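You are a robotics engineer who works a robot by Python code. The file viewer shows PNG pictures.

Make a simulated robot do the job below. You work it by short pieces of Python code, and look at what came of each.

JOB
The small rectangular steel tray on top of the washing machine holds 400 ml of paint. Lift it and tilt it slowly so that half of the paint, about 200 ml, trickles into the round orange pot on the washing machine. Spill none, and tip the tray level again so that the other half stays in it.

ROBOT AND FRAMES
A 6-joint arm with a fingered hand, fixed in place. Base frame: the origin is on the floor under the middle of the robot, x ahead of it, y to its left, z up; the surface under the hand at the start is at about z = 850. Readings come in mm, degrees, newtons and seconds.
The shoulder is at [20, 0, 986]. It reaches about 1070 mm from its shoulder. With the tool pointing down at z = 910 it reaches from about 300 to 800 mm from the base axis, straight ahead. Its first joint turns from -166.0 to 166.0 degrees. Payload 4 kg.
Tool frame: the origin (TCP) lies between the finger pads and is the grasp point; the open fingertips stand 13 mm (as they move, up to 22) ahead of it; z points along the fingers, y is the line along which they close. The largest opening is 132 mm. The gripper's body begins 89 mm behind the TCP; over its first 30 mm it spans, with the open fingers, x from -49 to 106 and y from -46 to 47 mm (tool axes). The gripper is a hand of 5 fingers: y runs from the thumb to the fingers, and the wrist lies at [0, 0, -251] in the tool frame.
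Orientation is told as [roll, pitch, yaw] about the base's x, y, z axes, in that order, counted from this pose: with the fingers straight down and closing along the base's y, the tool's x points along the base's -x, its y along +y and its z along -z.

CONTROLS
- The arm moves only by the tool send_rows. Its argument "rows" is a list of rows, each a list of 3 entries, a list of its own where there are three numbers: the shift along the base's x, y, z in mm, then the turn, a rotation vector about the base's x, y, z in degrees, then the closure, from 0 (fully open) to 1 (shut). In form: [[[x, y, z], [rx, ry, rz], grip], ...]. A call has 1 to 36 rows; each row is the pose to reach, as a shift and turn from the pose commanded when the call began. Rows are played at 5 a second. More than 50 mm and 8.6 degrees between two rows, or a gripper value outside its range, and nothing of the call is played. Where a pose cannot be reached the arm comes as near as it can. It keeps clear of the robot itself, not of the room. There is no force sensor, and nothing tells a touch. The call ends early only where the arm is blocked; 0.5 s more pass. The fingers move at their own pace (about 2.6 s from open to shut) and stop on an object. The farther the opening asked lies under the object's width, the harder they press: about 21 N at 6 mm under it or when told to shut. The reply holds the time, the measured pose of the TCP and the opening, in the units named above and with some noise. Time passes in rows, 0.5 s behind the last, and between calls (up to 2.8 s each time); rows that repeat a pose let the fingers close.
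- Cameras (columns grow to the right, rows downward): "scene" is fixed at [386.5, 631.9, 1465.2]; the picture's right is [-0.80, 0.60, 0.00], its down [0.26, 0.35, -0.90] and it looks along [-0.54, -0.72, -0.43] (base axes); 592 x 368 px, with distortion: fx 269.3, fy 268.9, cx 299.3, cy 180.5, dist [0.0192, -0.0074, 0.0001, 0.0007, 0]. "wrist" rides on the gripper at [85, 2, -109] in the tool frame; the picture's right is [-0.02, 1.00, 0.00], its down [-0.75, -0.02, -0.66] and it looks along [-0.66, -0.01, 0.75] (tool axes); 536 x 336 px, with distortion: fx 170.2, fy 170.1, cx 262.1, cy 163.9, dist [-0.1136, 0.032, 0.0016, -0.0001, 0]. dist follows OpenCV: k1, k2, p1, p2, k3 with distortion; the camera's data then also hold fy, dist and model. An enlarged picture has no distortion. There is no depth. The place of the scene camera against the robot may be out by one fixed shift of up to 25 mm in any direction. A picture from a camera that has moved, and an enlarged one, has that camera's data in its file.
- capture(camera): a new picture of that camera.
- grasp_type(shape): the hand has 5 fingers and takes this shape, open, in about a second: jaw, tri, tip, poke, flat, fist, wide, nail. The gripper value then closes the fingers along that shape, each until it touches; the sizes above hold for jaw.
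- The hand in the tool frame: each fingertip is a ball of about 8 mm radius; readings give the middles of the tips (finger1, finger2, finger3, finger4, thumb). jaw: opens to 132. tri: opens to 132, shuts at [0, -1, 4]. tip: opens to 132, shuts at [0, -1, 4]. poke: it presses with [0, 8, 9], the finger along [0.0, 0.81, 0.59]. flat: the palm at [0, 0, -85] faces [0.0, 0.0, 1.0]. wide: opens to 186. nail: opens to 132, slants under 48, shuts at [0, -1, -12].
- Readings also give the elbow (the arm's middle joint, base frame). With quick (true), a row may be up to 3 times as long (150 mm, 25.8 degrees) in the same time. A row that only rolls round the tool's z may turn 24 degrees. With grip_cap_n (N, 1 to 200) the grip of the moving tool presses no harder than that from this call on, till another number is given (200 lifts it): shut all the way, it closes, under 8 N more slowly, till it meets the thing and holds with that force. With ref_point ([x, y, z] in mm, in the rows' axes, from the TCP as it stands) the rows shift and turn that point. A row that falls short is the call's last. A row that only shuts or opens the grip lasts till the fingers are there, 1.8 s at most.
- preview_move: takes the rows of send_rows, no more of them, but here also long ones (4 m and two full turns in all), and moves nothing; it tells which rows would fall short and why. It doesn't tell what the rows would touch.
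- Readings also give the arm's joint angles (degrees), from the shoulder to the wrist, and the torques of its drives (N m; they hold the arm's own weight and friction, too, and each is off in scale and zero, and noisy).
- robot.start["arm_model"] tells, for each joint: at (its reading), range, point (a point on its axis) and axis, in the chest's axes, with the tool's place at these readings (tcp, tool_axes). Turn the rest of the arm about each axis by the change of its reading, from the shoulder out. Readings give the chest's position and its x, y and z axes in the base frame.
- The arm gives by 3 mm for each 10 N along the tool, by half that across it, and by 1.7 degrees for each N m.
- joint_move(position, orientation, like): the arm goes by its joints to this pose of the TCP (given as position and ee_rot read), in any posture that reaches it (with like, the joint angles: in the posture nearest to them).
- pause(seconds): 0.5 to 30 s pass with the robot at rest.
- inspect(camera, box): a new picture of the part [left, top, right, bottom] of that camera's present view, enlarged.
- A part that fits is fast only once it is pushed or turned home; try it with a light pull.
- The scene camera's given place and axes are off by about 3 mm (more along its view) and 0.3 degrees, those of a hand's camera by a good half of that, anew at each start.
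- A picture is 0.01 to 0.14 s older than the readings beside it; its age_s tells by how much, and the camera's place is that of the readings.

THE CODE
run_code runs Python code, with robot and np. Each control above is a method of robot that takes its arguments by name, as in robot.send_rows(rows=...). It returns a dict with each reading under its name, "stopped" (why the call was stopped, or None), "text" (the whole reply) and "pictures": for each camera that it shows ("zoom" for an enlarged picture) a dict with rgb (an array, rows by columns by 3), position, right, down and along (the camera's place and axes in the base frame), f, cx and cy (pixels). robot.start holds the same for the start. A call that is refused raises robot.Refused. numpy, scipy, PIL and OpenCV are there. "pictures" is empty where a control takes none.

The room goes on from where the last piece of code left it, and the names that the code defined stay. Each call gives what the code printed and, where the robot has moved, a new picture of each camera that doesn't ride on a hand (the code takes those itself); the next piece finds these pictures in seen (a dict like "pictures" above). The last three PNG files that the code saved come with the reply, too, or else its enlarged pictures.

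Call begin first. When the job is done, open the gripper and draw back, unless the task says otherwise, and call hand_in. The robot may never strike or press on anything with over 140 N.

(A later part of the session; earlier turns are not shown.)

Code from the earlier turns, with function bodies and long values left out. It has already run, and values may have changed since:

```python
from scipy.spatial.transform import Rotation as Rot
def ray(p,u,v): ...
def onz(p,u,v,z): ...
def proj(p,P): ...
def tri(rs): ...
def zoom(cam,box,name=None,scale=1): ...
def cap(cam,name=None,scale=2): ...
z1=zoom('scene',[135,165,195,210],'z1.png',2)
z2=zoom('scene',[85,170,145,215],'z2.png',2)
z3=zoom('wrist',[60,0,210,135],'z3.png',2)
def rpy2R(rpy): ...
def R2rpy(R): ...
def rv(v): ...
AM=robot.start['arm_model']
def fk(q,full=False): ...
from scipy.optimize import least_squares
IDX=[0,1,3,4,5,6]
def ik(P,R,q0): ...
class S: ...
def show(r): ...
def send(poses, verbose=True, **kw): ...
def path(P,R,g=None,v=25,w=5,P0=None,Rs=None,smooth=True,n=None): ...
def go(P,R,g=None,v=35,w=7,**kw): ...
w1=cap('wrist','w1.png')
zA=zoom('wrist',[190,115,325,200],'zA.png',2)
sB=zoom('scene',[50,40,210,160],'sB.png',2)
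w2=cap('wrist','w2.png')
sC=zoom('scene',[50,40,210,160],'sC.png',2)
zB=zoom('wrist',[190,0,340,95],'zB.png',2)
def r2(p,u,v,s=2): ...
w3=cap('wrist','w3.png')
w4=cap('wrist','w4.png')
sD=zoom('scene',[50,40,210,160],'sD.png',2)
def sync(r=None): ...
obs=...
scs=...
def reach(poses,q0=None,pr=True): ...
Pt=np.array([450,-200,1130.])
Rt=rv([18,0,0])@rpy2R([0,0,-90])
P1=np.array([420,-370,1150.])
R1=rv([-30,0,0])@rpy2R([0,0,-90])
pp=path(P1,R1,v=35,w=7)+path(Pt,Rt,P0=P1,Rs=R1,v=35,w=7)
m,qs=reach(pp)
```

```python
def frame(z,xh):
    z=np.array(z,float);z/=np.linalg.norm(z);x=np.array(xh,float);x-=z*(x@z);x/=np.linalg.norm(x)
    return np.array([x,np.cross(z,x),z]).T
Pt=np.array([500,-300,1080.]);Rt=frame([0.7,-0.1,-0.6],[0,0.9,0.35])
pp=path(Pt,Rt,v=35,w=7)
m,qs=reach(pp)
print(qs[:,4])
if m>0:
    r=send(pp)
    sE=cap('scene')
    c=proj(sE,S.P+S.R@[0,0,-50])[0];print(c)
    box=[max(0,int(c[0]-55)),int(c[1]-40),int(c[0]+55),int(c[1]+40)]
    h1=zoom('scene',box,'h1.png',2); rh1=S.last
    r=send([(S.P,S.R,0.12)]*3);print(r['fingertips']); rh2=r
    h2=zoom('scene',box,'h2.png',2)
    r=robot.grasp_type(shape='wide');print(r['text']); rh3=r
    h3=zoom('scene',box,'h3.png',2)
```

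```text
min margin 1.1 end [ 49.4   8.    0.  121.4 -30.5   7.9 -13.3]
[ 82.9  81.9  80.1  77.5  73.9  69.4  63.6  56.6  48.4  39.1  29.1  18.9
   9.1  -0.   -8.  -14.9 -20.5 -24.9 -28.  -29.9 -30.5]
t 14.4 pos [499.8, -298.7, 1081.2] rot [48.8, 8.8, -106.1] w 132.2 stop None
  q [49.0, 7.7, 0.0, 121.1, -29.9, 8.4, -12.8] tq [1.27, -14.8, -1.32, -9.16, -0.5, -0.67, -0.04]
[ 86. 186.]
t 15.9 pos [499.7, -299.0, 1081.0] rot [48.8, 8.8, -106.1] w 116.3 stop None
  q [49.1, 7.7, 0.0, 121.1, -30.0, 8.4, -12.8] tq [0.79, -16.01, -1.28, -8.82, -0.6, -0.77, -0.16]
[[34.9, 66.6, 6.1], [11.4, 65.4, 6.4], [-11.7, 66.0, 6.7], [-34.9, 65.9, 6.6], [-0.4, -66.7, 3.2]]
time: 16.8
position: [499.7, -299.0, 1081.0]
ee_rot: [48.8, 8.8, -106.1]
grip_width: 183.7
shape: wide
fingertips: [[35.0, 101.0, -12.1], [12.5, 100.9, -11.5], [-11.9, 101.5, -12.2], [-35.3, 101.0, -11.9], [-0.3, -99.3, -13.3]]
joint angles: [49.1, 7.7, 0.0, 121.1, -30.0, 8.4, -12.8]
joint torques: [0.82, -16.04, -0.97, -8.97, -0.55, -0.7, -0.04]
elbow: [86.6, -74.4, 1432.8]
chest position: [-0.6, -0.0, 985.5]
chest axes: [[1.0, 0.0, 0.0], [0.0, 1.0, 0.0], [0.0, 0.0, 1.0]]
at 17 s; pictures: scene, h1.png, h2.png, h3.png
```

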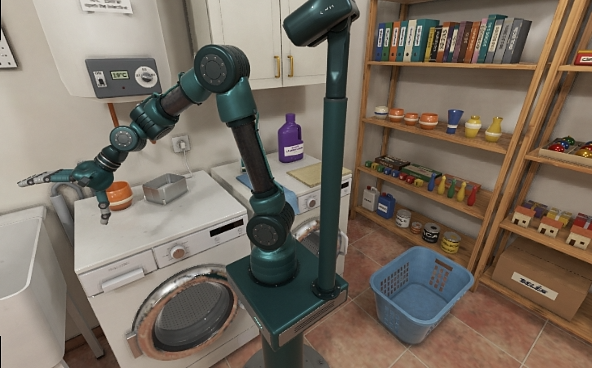

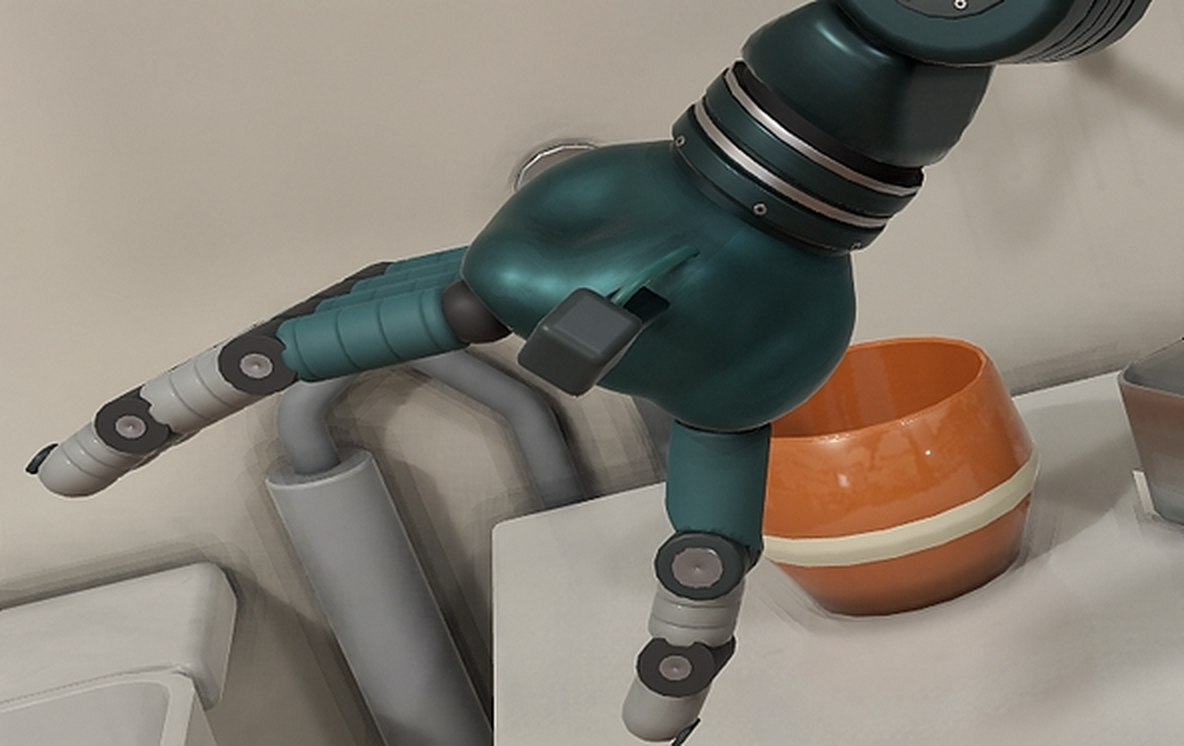

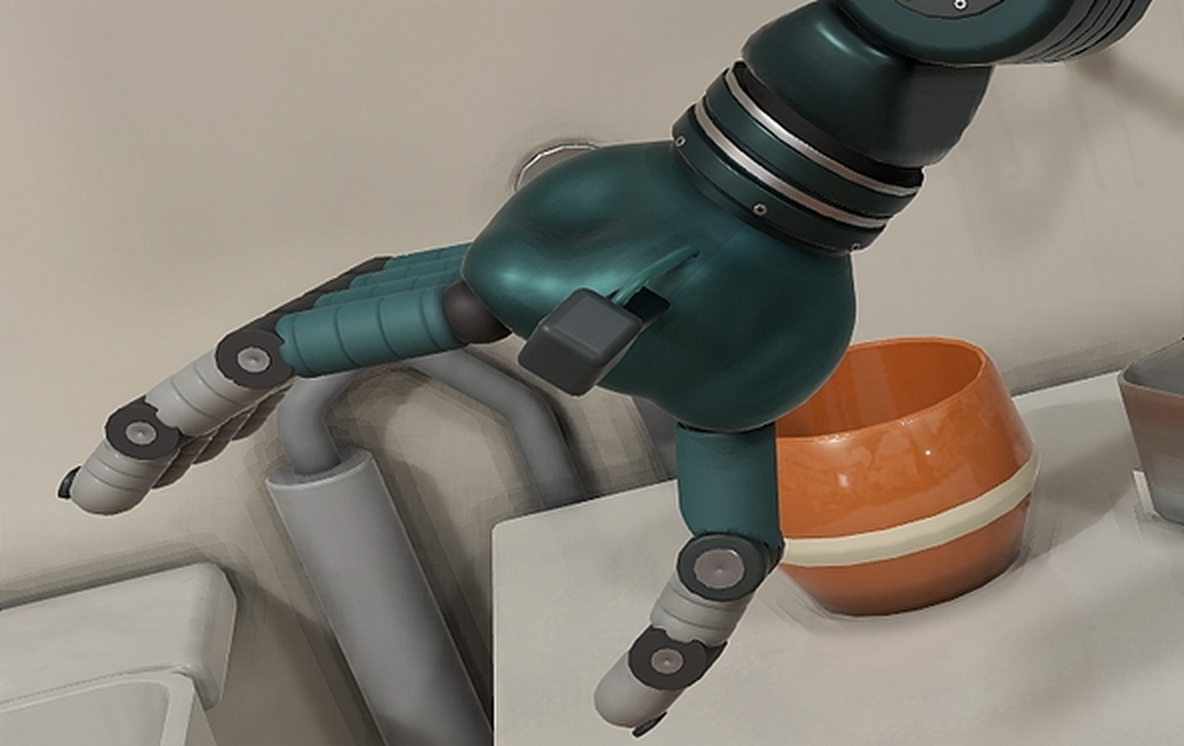

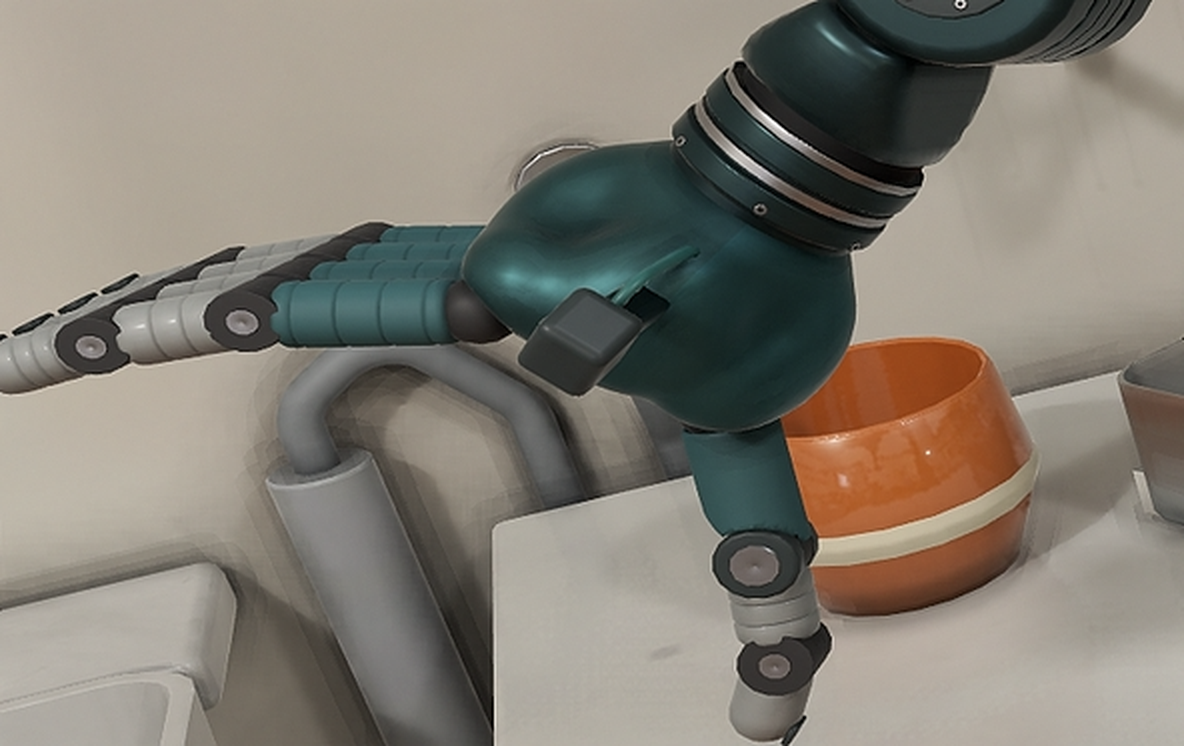

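```python
Ph=np.array(rh2['position']);Rh=rpy2R(rh2['ee_rot'])
def tp(p,u,v,x,sh):
    o,d=r2(p,u,v);o=Rh.T@(o+sh-Ph);d=Rh.T@d
    return o+d*(x-o[0])/d[0]
# camera shift from tips
rs=[]
for p,u,v,T in [(h1,72,468,[34.6,74.4,5.3]),(h1,657,712,[0,-75.5,2.8]),(h2,103,485,[34.9,66.6,6.1]),(h2,628,697,[-.4,-66.7,3.2]),(h3,763,712,[-.3,-99.3,-13.3])]:
    o,d=r2(p,u,v);X=Ph+Rh@T;off=(X-o)-d*((X-o)@d);print(off)
sh=np.array([-16,-3,13.])
for nm,p,L in [('open',h1,[(475,312,35),(255,366,45),(129,427,44),(72,468,35),(699,567,12),(674,668,10),(657,712,0)]),('116',h2,[(475,312,35),(252,358,45),(140,433,44),(103,485,35),(720,567,12),(667,661,10),(628,697,0)]),('wide',h3,[(475,312,35),(241,322,45),(91,346,44),(756,565,12),(773,666,10),(763,712,0)])]:
    print(nm,[tp(p,u,v,x,sh) for u,v,x in L])
for g in (0.15,0.25,0.3,0.35,0.4):
    r=send([(S.P,S.R,g)]*2,verbose=False);print(g,r['grip_width'],r['fingertips'][0],r['fingertips'][4])
    if g==0.35: h4=zoom('scene',box,'h4.png',2)
```

```text
[-20.7  -8.6  11.4]
[-20.2  -8.5  12.8]
[-20.   -8.3  11.1]
[-20.4  -8.5  12.7]
[-20.6  -7.7  12. ]
open [array([ 35. ,  33.3, -85.5]), array([ 45. ,  61.7, -44.7]), array([ 44. ,  73.4, -11.9]), array([35. , 77.7, 10.6]), array([ 12. , -54.9, -43.8]), array([ 10. , -69.3, -11.4]), array([  0. , -74.6,   8.5])]
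116 [array([ 35. ,  33.3, -85.5]), array([ 45. ,  63.5, -46.3]), array([ 44. ,  70.6, -12. ]), array([35. , 69.7, 10.7]), array([ 12. , -59.2, -47.2]), array([ 10. , -66.5, -12.2]), array([  0. , -65.5,   8.9])]
wide [array([ 35. ,  33.3, -85.5]), array([ 45. ,  71.2, -53.4]), array([ 44. ,  92.6, -26.4]), array([ 12. , -66.3, -53.5]), array([ 10. , -89.8, -27.6]), array([  0. , -97.4,  -8.2])]
0.15 159.1 [34.8, 87.7, -2.9] [-0.3, -90.3, -6.0]
0.25 134.2 [34.3, 78.0, 2.1] [-0.5, -78.2, 2.0]
0.3 132.1 [35.3, 73.2, 6.1] [-0.7, -74.8, 4.0]
0.35 121.0 [35.8, 68.4, 6.0] [-0.1, -65.9, 5.5]
0.4 109.8 [34.5, 62.7, 6.1] [0.0, -65.0, 2.8]
at 24 s; pictures: scene, h4.png
```

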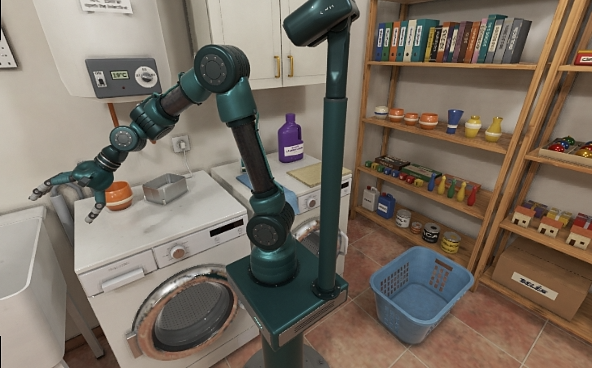

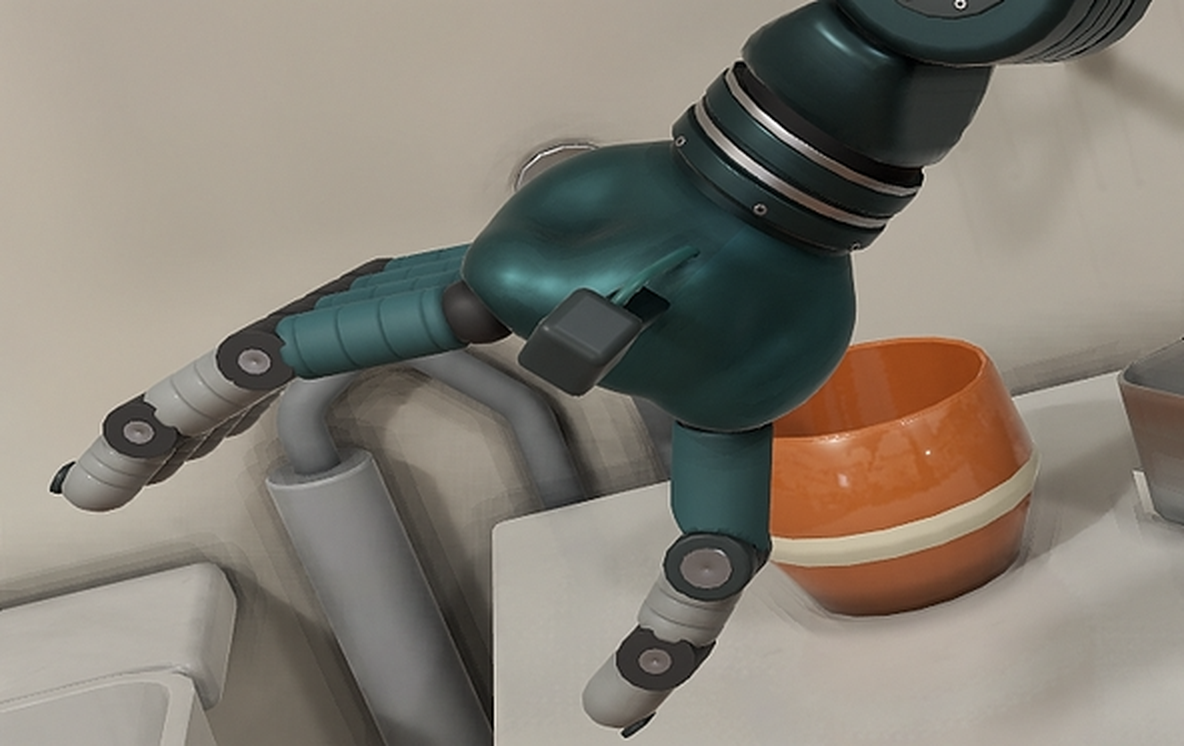

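```python
r=robot.grasp_type(shape='jaw'); S.g=0.
views=[]
def lean(az,a,camtop=False):
    # wrist leans toward azimuth az (deg) by a; camera on the lean side unless camtop
    d=np.array([np.cos(np.radians(az)),np.sin(np.radians(az)),0]);a=np.radians(a)
    z=-d*np.sin(a)+np.array([0,0,-1.])*np.cos(a)
    return frame(z,-d if camtop else d)
Pt=np.array([410,-540,1040.]);Rt=lean(100,15)
P1=np.array([440,-400,1070.]);R1=lean(130,30)
pp=path(P1,R1,v=35,w=7)+path(Pt,Rt,P0=P1,Rs=R1,v=35,w=7)
m,qs=reach(pp);print(qs[:,4])
print([p for p in fk(qs[-1],True)[2]])
print('tap',tri([r2(w2,632,290),r2(w3,571,68),r2(w4,599,36),r2(w1,628,460)]),'lever end',tri([r2(w2,640,248),r2(w1,628,410)]),'lever top',tri([r2(w2,640,285),r2(w3,576,60),r2(w1,633,447)]))
for p,L in [(w3,[(543,310),(520,285),(480,274),(420,269),(292,345),(305,317),(500,351),(450,370),(400,379)]),(w4,[(551,272),(520,252),(470,240),(400,244),(300,300),(500,305),(440,320)])]:
    print([onz(p,u/2,v/2,1310)[:2] for u,v in L])
```

```text
min margin 25.9 end [ 49.6  29.6   0.   79.6  13.9  57.  -72.2]
[-30.4 -30.  -29.4 -28.4 -26.9 -24.9 -22.4 -19.3 -15.7 -11.9  -7.9  -4.2
  -0.9   1.8   3.7   4.9   5.3   5.6   6.3   7.5   8.9  10.5  12.1  13.4
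  13.9]
[array([ 20. ,   0. , 809.7]), array([ 20. ,   0. , 985.8]), array([  63.6,  -51.2, 1104.4]), array([ 188.3, -197.6, 1361.4]), array([ 364.1, -404.1, 1309.6]), array([ 398.6, -475.9, 1282.8]), array([ 401.8, -493.8, 1215.2])]
tap (array([ 470.8, -892.6, 1000.4]), [np.float64(1.9228946478978564), np.float64(2.654456417263747), np.float64(4.390261495111411), np.float64(3.5704591345177383)]) lever end (array([ 462. , -807.9,  951.3]), [np.float64(0.30935928966019405), np.float64(0.3093592896602809)]) lever top (array([ 471.4, -847.6, 1000.2]), [np.float64(1.9159643947217486), np.float64(3.882735925413101), np.float64(4.009830399486684)])
[array([ 418.7, -655.6]), array([ 388.9, -751.8]), array([ 321.9, -812.4]), array([ 209. , -853.6]), array([ 145.4, -575.8]), array([ 114.4, -650.9]), array([ 372.7, -556.8]), array([ 330.3, -524.4]), array([ 289.1, -510.9])]
[array([ 424. , -666.2]), array([ 368. , -766.4]), array([ 262. , -853.3]), array([ 144.1, -818.8]), array([ 175.3, -546.8]), array([ 388.4, -554.9]), array([ 346., -516.])]
at 25 s; pictures: scene
```

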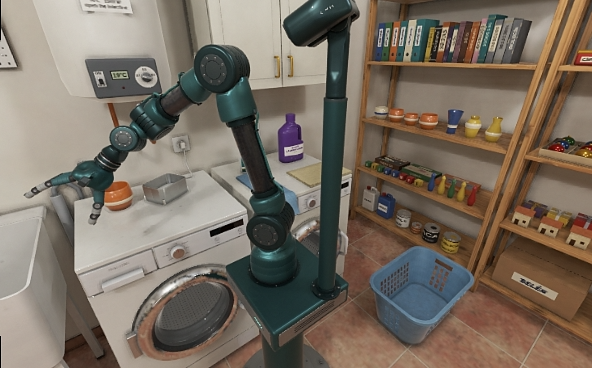

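```python
def seg_d(P,a,b):
    a=np.array(a,float);b=np.array(b,float);t=np.clip((P-a)@(b-a)/((b-a)@(b-a)),0,1)
    return np.linalg.norm(P-a-t[:,None]*(b-a),axis=1)
def box_d(P,lo,hi):
    q=np.maximum(np.array(lo)-P,P-np.array(hi));return np.linalg.norm(np.maximum(q,0),axis=1)+np.minimum(q.max(1),0)
def cyl_d(P,c,R,z0,z1):
    q=np.stack([np.linalg.norm(P[:,:2]-c,axis=1)-R,np.maximum(z0-P[:,2],P[:,2]-z1)],1)
    return np.linalg.norm(np.maximum(q,0),axis=1)+np.minimum(q.max(1),0)
ZS=860.;POT=np.array([400,-685.]);POTZ=952.;POTR=66
def obst(P):
    return {'boiler':cyl_d(P,[251,-700],185,1292,2000),'panel':box_d(P,[150,-700,1320],[352,-505,1460]),'knobs':box_d(P,[165,-700,1350],[335,-480,1420]),
    'pipeR':np.minimum(seg_d(P,[191,-708,1100],[191,-708,1300]),seg_d(P,[191,-708,1100],[191,-905,1100]))-12,
    'pipeL':np.minimum(seg_d(P,[311,-708,1100],[311,-708,1300]),seg_d(P,[311,-708,1100],[311,-905,1100]))-12,
    'valve':np.minimum(seg_d(P,[191,-705,1170],[191,-705,1215])-20,seg_d(P,[191,-678,1193],[108,-672,1193])-12),
    'wall':P[:,1]+900,'tap':np.minimum(seg_d(P,[471,-900,1000],[471,-845,1000])-22,seg_d(P,[471,-840,1000],[465,-825,930])-18),
    'cab':box_d(P,[-900,-905,1295],[-105,-600,2000]),'top':box_d(P,[-50,-870,0],[550,-320,ZS]),'pot':cyl_d(P,POT,POTR,ZS,POTZ)}
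def hand_sph(w=132):
    h=w/2+8.5;L=[]
    for x in (35,12,-12,-35):
        L+=[(x,h,5,9),(x,h-1,-17,10),(x,(h+60)/2,-34,10),(x,61,-50,11),(x,46,-70,11)]
    L+=[(0,-h,3,9),(0,-h+1,-17,11),(0,-(h+60)/2,-34,11),(0,-59,-50,13),(0,-45,-70,13)]
    for x in (-27,0,27):
        for y in (-23,23):
            for z in (-109,-118): L.append((x,y,z,26))
    L+=[(0,0,-150,38),(0,0,-172,34),(0,0,-200,44),(0,0,-225,42),(92,2,-115,21),(70,2,-125,14)]
    return np.array(L,float)
def arm_sph(q):
    P,R,pts=fk(q,True);el,p5,p6=pts[3],pts[4],pts[5]
    # axes of joints 5 and 6
    q2=np.array(q,float);q2[4]+=1;a5=Rot.from_matrix(fk(q2)[1]@R.T).as_rotvec();a5/=np.linalg.norm(a5)
    q2=np.array(q,float);q2[5]+=1;a6=Rot.from_matrix(fk(q2)[1]@R.T).as_rotvec();a6/=np.linalg.norm(a6)
    L=[(*el,80)]+[(*(el+(p5-el)*s),44) for s in (.2,.35,.5,.65,.8)]+[(*(p5+a5*s),46) for s in (-25,0,25)]+[(*(p6+a6*s),41) for s in (-20,0,20)]+[(*((p5+p6)/2),42)]
    return np.array(L)
def clear(P,R,q,w=132,extra=None,skip=()):
    H=hand_sph(w)
    if extra is not None: H=np.vstack([H,extra])
    A=np.vstack([np.c_[H[:,:3]@R.T+P,H[:,3]],arm_sph(q)])
    o={k:(v-A[:,3]).min() for k,v in obst(A[:,:3]).items() if k not in skip}
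    return o
def check(pp,q0=None,**kw):
    m,qs=reach(pp,q0)
    best={}
    for (P,R,g),q in zip(pp,qs):
        for k,v in clear(P,R,q,**kw).items(): best[k]=min(best.get(k,1e9),v)
    print({k:int(v) for k,v in sorted(best.items(),key=lambda a:a[1])[:5]})
    return m>2 and min(best.values())>8
Pt=np.array([410,-540,1010.]);Rt=lean(100,25)
P1=np.array([440,-400,1050.]);R1=lean(130,30)
pp=path(P1,R1,v=35,w=7)+path(Pt,Rt,P0=P1,Rs=R1,v=35,w=7)
if check(pp):
    send(pp); w5=cap('wrist','w5.png')
    c=proj(w5,[400,-685,920])[0];print(c)
    zP1=zoom('wrist',[int(c[0]-70),int(c[1]-44),int(c[0]+70),int(c[1]+44)],'zP1.png',2)
```

```text
min margin 25.8 end [ 47.1  27.    0.   91.8  17.1  38.6 -70.4]
{'panel': 61, 'boiler': 70, 'knobs': 75, 'pot': 87, 'top': 121}
t 29.7 pos [409.3, -538.5, 1009.1] rot [-0.3, -25.3, -79.8] w 131.7 stop None
  q [46.7, 26.8, 0.0, 92.0, 17.7, 38.4, -70.6] tq [-0.14, -24.52, -1.6, -9.09, 0.85, -0.33, -0.08]
[244.1 146.3]
at 30 s; pictures: scene, w5.png, zP1.png
```

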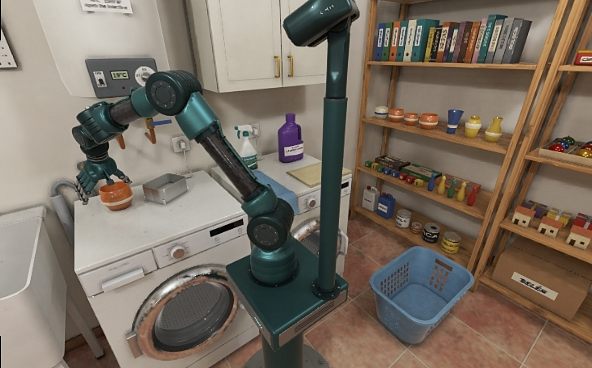

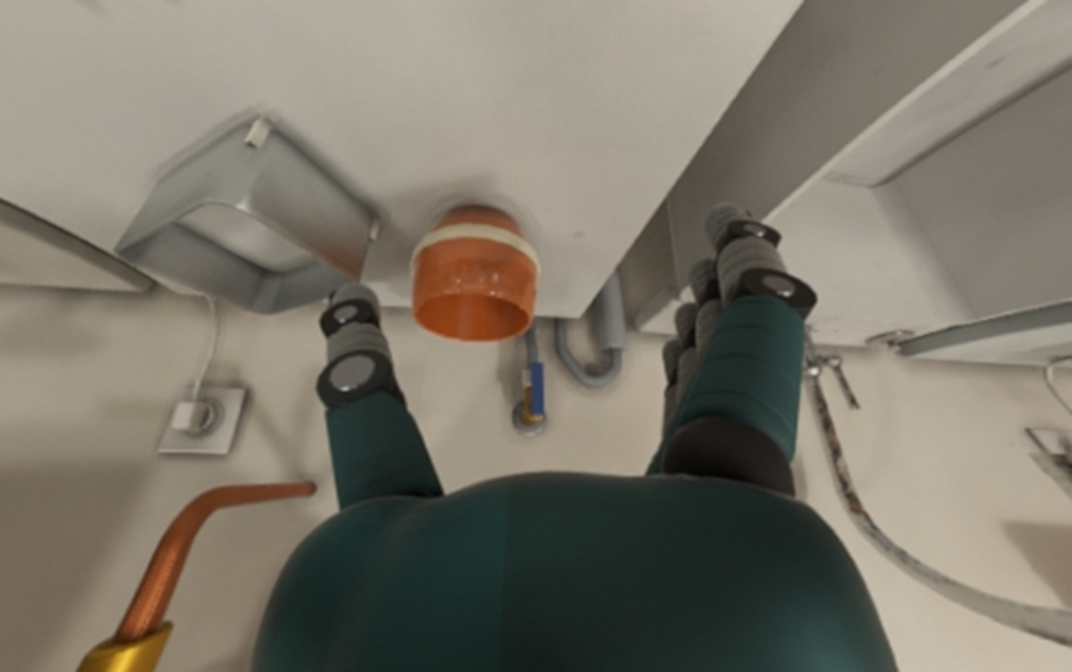

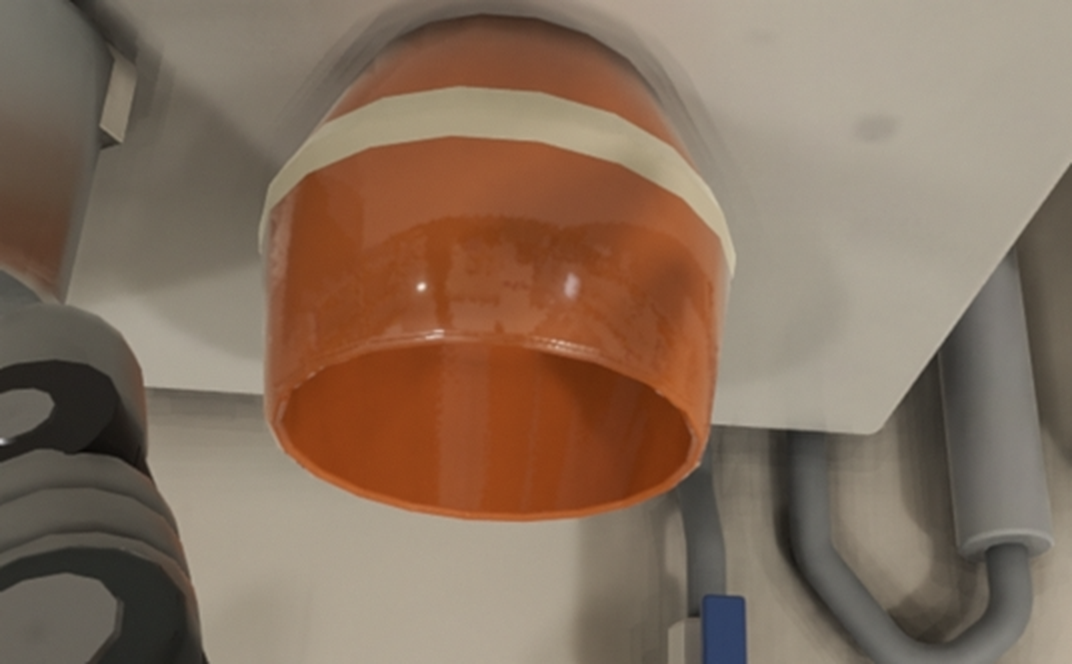

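```python
def zat(p,X,half,name=None,cam='wrist'):
    c=proj(p,X)[0];W,H=p['rgb'].shape[1],p['rgb'].shape[0]
    hh=half*H/W
    cx=np.clip(c[0],half,W-half);cy=np.clip(c[1],hh,H-hh)
    return zoom(cam,[int(round(cx-half)),int(round(cy-hh)),int(round(cx+half)),int(round(cy+hh))],name,2)
zT1=zat(w5,[215,-655,900],85,'zT1.png')
Pt=np.array([150,-560,1000.]);Rt=lean(115,25)
P1=np.array([280,-520,1010.]);R1=lean(110,28)
pp=path(P1,R1,v=35,w=7)+path(Pt,Rt,P0=P1,Rs=R1,v=35,w=7)
if check(pp):
    send(pp); w6=cap('wrist','w6.png')
    zT2=zat(w6,[200,-655,900],75,'zT2.png')
```

```text
min margin 34.1 end [  81.    15.9    0.   111.4   -7.6   28.3 -100.9]
{'knobs': 56, 'panel': 60, 'boiler': 62, 'pot': 91, 'valve': 108}
t 32.6 pos [148.4, -560.9, 1000.8] rot [-0.2, -25.6, -65.1] w 131.7 stop None
  q [81.0, 15.8, 0.0, 111.7, -7.5, 27.6, -101.0] tq [-0.57, -19.67, -0.93, -8.36, -0.06, -0.14, 0.0]
at 33 s; pictures: scene, zT1.png, w6.png, zT2.png
```

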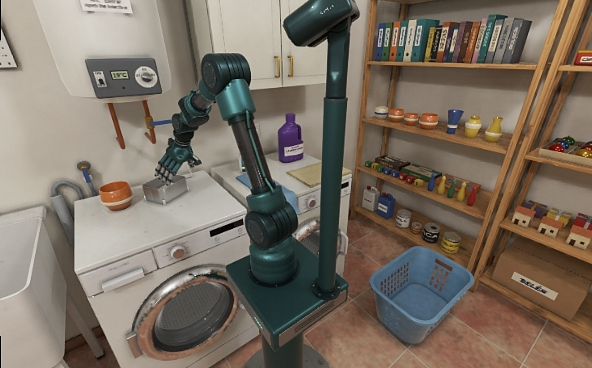

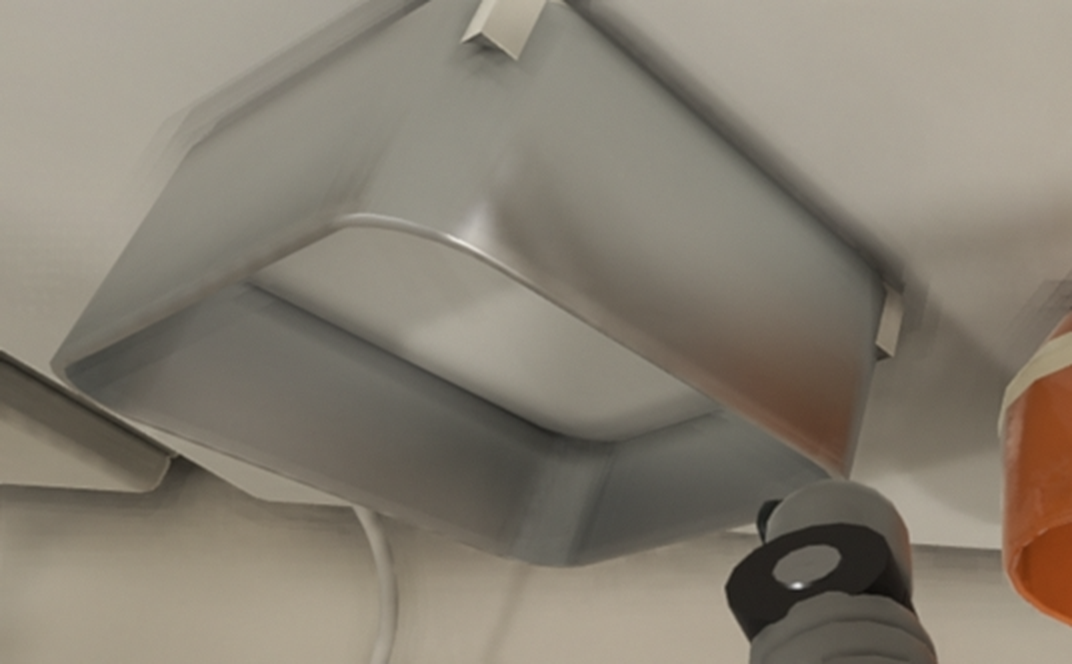

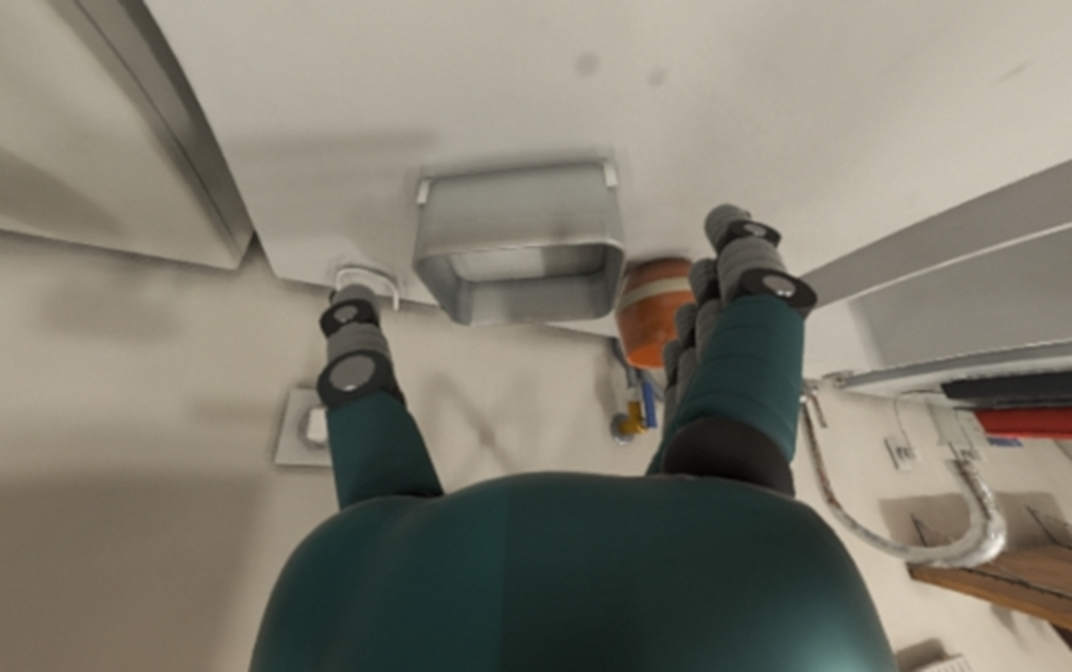

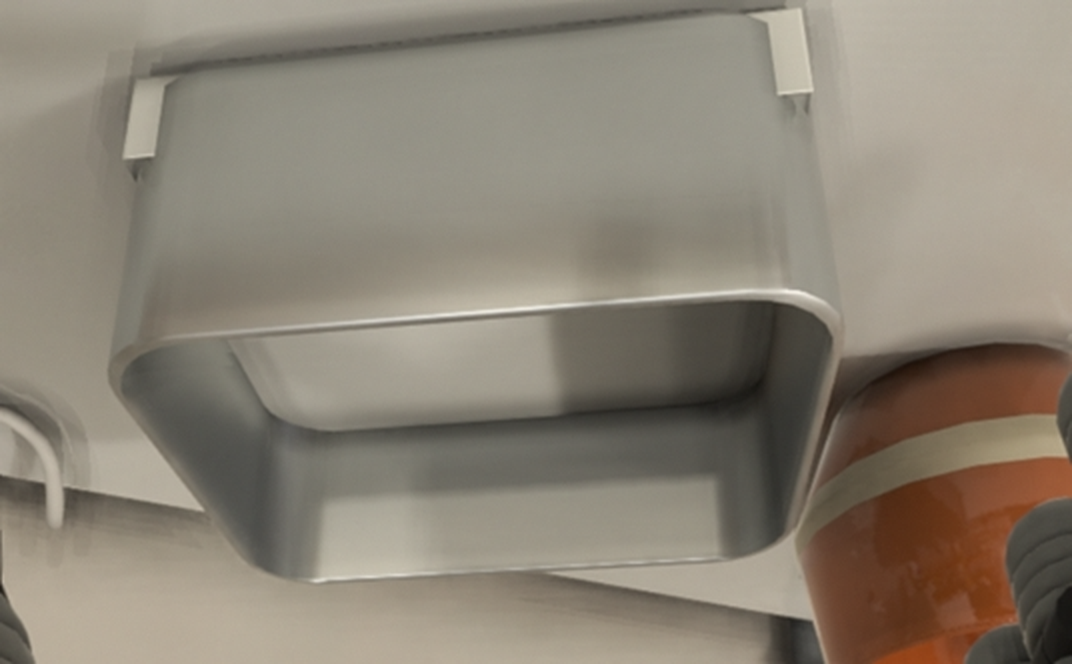

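```python
P1=np.array([200,-500,1020.]);R1=lean(112,40)
pp=path(P1,R1,v=35,w=7)
ax=R1[:,2]
for a in np.arange(15,181,15): pp.append((P1,rv(ax*a)@R1,0.))
R2=pp[-1][1]
Pt=np.array([205,-610,1000.]);Rt=lean(112,45,True)
pp+=path(Pt,Rt,P0=P1,Rs=R2,v=30,w=7)
if check(pp):
    send(pp); w7=cap('wrist','w7.png')
    zT3=zat(w7,[200,-655,900],95,'zT3.png')
```

```text
min margin 18.4 end [ 76.2  18.4   0.  117.2  -5.8  -0.3  84.2]
{'valve': 61, 'panel': 72, 'knobs': 75, 'pipeR': 77, 'boiler': 78}
t 37.5 pos [205.0, -609.2, 1001.6] rot [-0.2, 44.4, 112.0] w 131.7 stop None
  q [76.1, 18.3, 0.0, 116.6, -5.8, 1.2, 84.4] tq [0.52, -19.65, -1.29, -8.46, 0.21, -0.76, -0.16]
at 37 s; pictures: scene, w7.png, zT3.png
```

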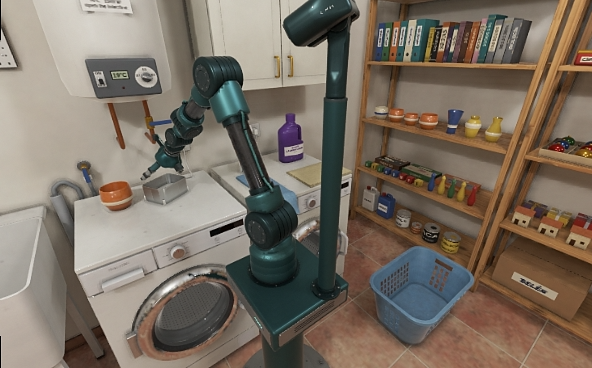

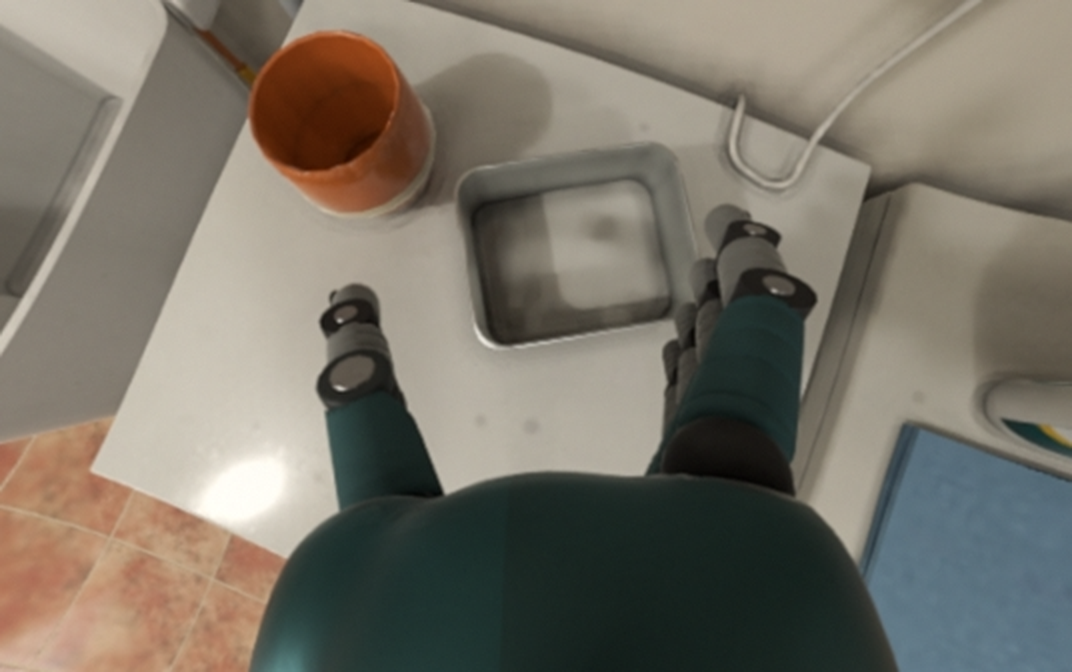

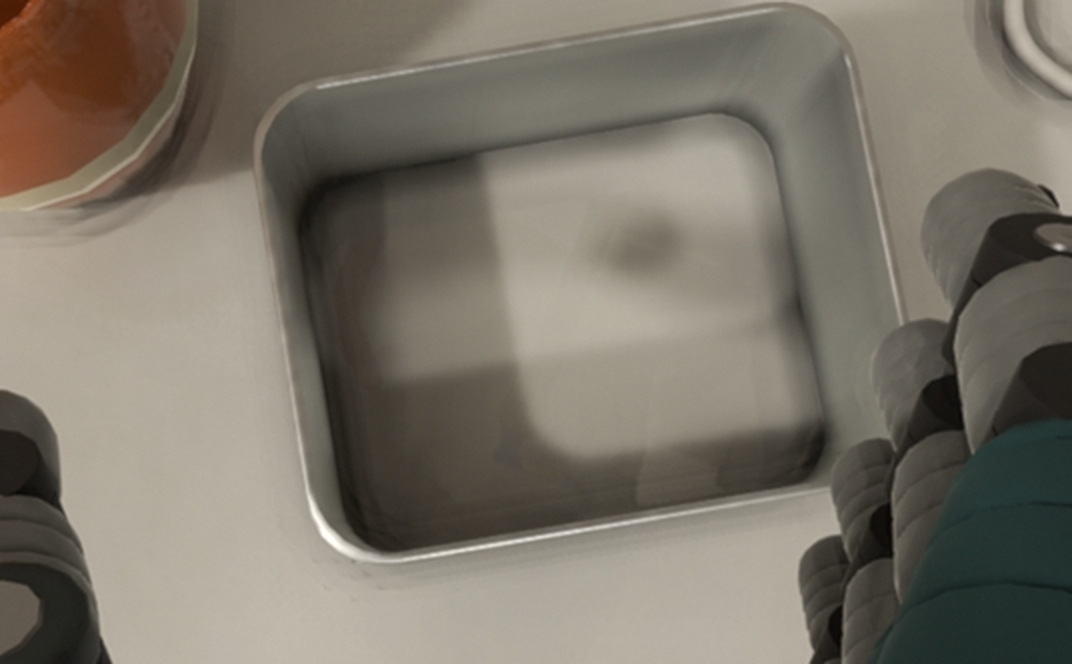

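```python
Pt=np.array([400,-640,1010.]);Rt=lean(115,45,True)
P1=np.array([300,-600,1015.])
pp=path(P1,Rt,v=30,w=7)+path(Pt,Rt,P0=P1,Rs=Rt,v=30,w=7)
if check(pp):
    send(pp); w8=cap('wrist','w8.png')
    zP2=zat(w8,[400,-685,940],90,'zP2.png')
    zT4=zat(w8,[200,-655,900],85,'zT4.png')
```

```text
min margin 30.1 end [56.6 28.9  0.  97.1  6.   9.3 95. ]
{'pot': 25, 'pipeL': 40, 'boiler': 50, 'panel': 52, 'knobs': 59}
t 40.2 pos [399.8, -639.4, 1011.4] rot [-0.5, 44.6, 114.7] w 131.7 stop None
  q [56.8, 28.8, 0.0, 96.7, 5.5, 10.2, 95.1] tq [0.77, -25.79, -1.07, -8.92, 0.39, -0.73, -0.19]
at 40 s; pictures: scene, w8.png, zP2.png, zT4.png
```

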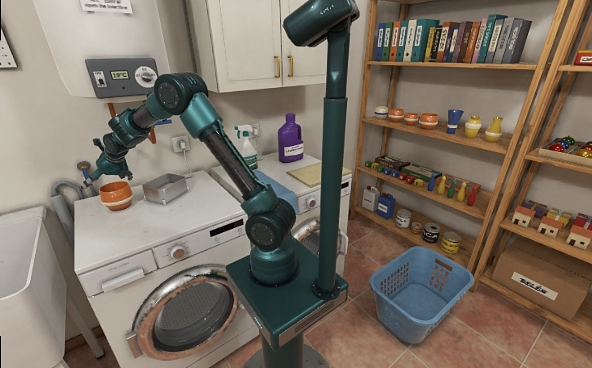

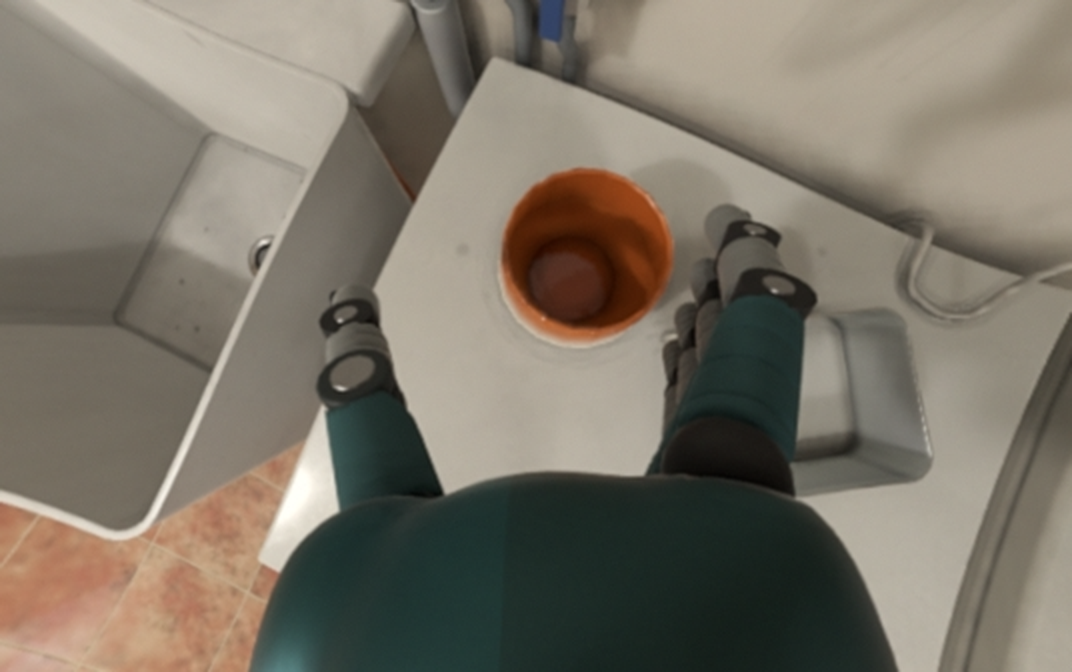

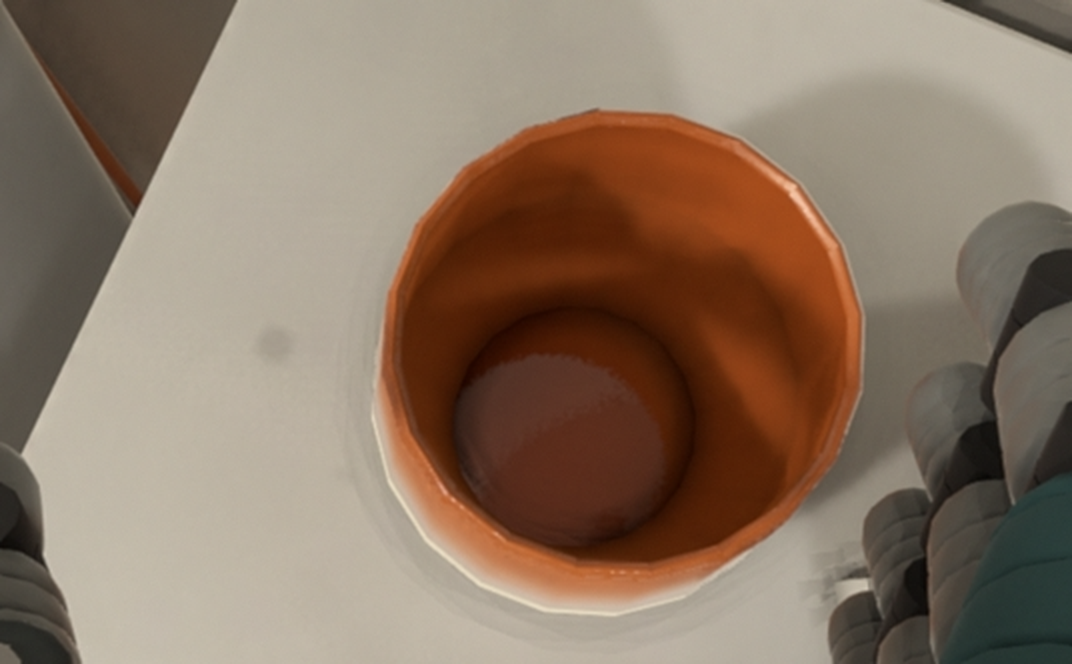

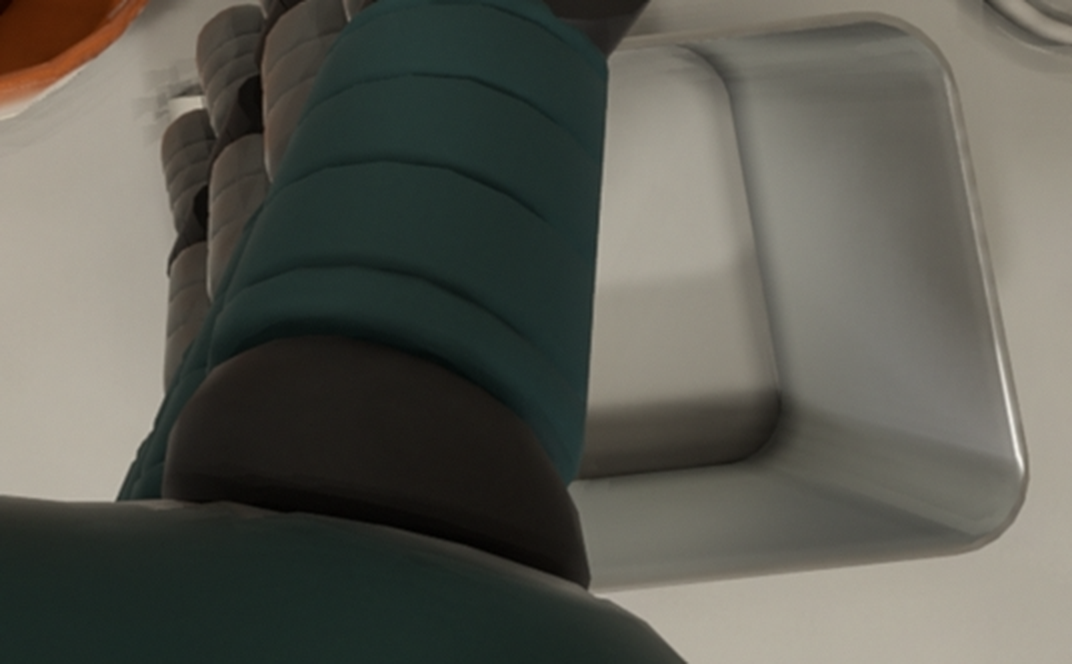

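```python
rimT=[(zT3,[(320,84),(450,62),(600,36),(750,9),(800,8),(840,38),(853,70),(875,180),(900,310),(820,487),(700,508),(550,535),(420,557),(370,556),(330,535),(312,500),(295,400),(275,270),(259,165),(268,120),(290,95)],0),
(zT2,[(200,337),(400,321),(600,304),(750,292),(800,297),(836,325),(826,400),(800,510),(775,542),(730,557),(550,569),(330,580),(280,577),(245,555),(180,470),(116,380),(130,353)],0),
(zT1,[(350,218),(400,224),(460,243),(600,325),(750,415),(250,268),(150,323),(62,365),(80,393),(200,445),(400,520),(550,565),(650,550),(740,526)],0),
(zT4,[(700,38),(850,16),(910,27),(945,70),(975,220),(1005,370),(1023,470),(1010,520),(970,547),(800,568),(650,585)],0),
(zA,[(360,248),(395,258),(450,320),(520,398),(552,440),(535,466),(420,522),(290,577),(255,571),(170,500),(80,415),(100,390),(200,329),(300,270)],0),
(z1,[(222,345),(250,313),(420,230),(590,148),(645,138),(780,160),(880,178),(918,198),(895,220),(750,302),(580,393),(520,406),(470,403),(350,379),(250,360)],1)]
rimP=[(zP2,[(597,110),(670,115),(742,140),(803,185),(845,247),(864,317),(861,391),(834,462),(787,523),(650,574),(570,567),(494,537),(436,488),(397,428),(383,360),(388,290),(415,225),(462,168),(525,129)],0),
(zP1,[(271,420),(290,460),(340,492),(420,514),(500,521),(590,514),(660,494),(700,465),(707,435),(690,405),(640,370),(560,345),(440,335),(350,352),(295,385)],0),
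(zA,[(683,520),(700,565),(745,590),(810,599),(880,585),(940,545),(965,490),(940,445),(880,414),(820,408),(750,425),(700,470)],0),
(z2,[(330,325),(360,282),(440,240),(560,203),(680,185),(770,192),(805,220),(790,268),(700,320),(560,362),(420,372),(345,352)],1)]
# paint block corners: (su,sv,top)
pc={(1,1,0):[(zA,397,123,0),(zB,365,301,0),(z3,750,48,0),(zT2,801,9,0),(z1,587,659,1)],
(1,1,1):[(zA,393,160,0),(zB,363,365,0),(z3,723,38,0),(zT2,812,93,0),(zT1,481,34,0),(z1,569,585,1)],
(1,-1,0):[(zA,567,323,0),(zB,548,510,0),(zT1,903,292,0),(zP1,136,67,0),(z1,268,582,1)],
(1,-1,1):[(zA,568,366,0),(zB,547,562,0),(zT1,893,357,0),(zP1,123,142,0),(z1,243,506,1)],
(-1,1,0):[(zA,113,287,0),(zB,82,477,0),(zT2,136,80,0),(z1,983,421,1)],
(-1,1,1):[(zA,98,322,0),(zB,79,531,0),(zT2,124,159,0),(z1,972,349,1)]}
def cray(p,u,v,sc,x):
    o,d=r2(p,u,v)
    if sc: return o+x[0:3],rv(x[3:6])@d
    C=np.array([p['right'],p['down'],p['along']]).T
    return o+C@x[6:9], rv(C@x[9:12])@d
def rr(q,a,b,r):
    q=np.abs(q)-[a-r,b-r];return np.linalg.norm(np.maximum(q,0))+min(max(q),0)-r
def res(x):
    cx,cy,yaw,a,b,r,zr,ap,bp,zb,zt,px,py,pr,pz=x[12:]
    Rz=rv([0,0,yaw]);out=[]
    for p,L,sc in rimT:
        for u,v in L:
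            o,d=cray(p,u,v,sc,x);X=o+d*(zr-o[2])/d[2];out.append(rr((Rz.T@(X-[cx,cy,0]))[:2],a,b,r)*np.sqrt(abs(d[2])))
    for p,L,sc in rimP:
        for u,v in L:
            o,d=cray(p,u,v,sc,x);X=o+d*(pz-o[2])/d[2];out.append((np.hypot(X[0]-px,X[1]-py)-pr)*np.sqrt(abs(d[2])))
    for (su,sv,t),L in pc.items():
        X=Rz@[su*ap,sv*bp,zt if t else zb]+[cx,cy,0]
        for p,u,v,sc in L:
            o,d=cray(p,u,v,sc,x);out+=list(np.cross(X-o,d))
    for p,u,v,T in [(h1,72,468,[34.6,74.4,5.3]),(h1,657,712,[0,-75.5,2.8]),(h2,103,485,[34.9,66.6,6.1]),(h2,628,697,[-.4,-66.7,3.2])]:
        o,d=cray(p,u,v,1,x);out+=list(.5*np.cross(Ph+Rh@T-o,d))
    out+=list(x[0:3]/30)+list(x[3:6]/.3)+list(x[6:9]/1.7)+list(x[9:12]/.17)
    return np.array(out)
x0=np.r_[-20,-8,12,np.zeros(9),200,-655,31,75,58,15,930,72,55,862,887,400,-685,55,952]
s=least_squares(res,x0);XF=s.x
np.set_printoptions(precision=2,suppress=True)
print(XF[:12]);print(dict(zip('cx,cy,yaw,a,b,r,zr,ap,bp,zb,zt,px,py,pr,pz'.split(','),np.round(XF[12:],2).tolist())));print(np.sqrt(np.mean(s.fun**2)))
print('vol',4*XF[19]*XF[20]*(XF[22]-XF[21])/1000)
```

```text
[-16.37 -18.19   5.73  -0.1   -0.03  -0.15  -2.41   0.28  -3.82  -0.
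   0.03  -0.35]
{'cx': 193.64, 'cy': -669.39, 'yaw': 31.32, 'a': 76.26, 'b': 61.09, 'r': 18.94, 'zr': 926.51, 'ap': 75.15, 'bp': 58.9, 'zb': 851.42, 'zt': 875.82, 'px': 384.49, 'py': -694.26, 'pr': 53.35, 'pz': 945.35}
0.7388369943134172
vol 432.06506200967164
at 40 s; pictures: none, as the robot has not moved
```

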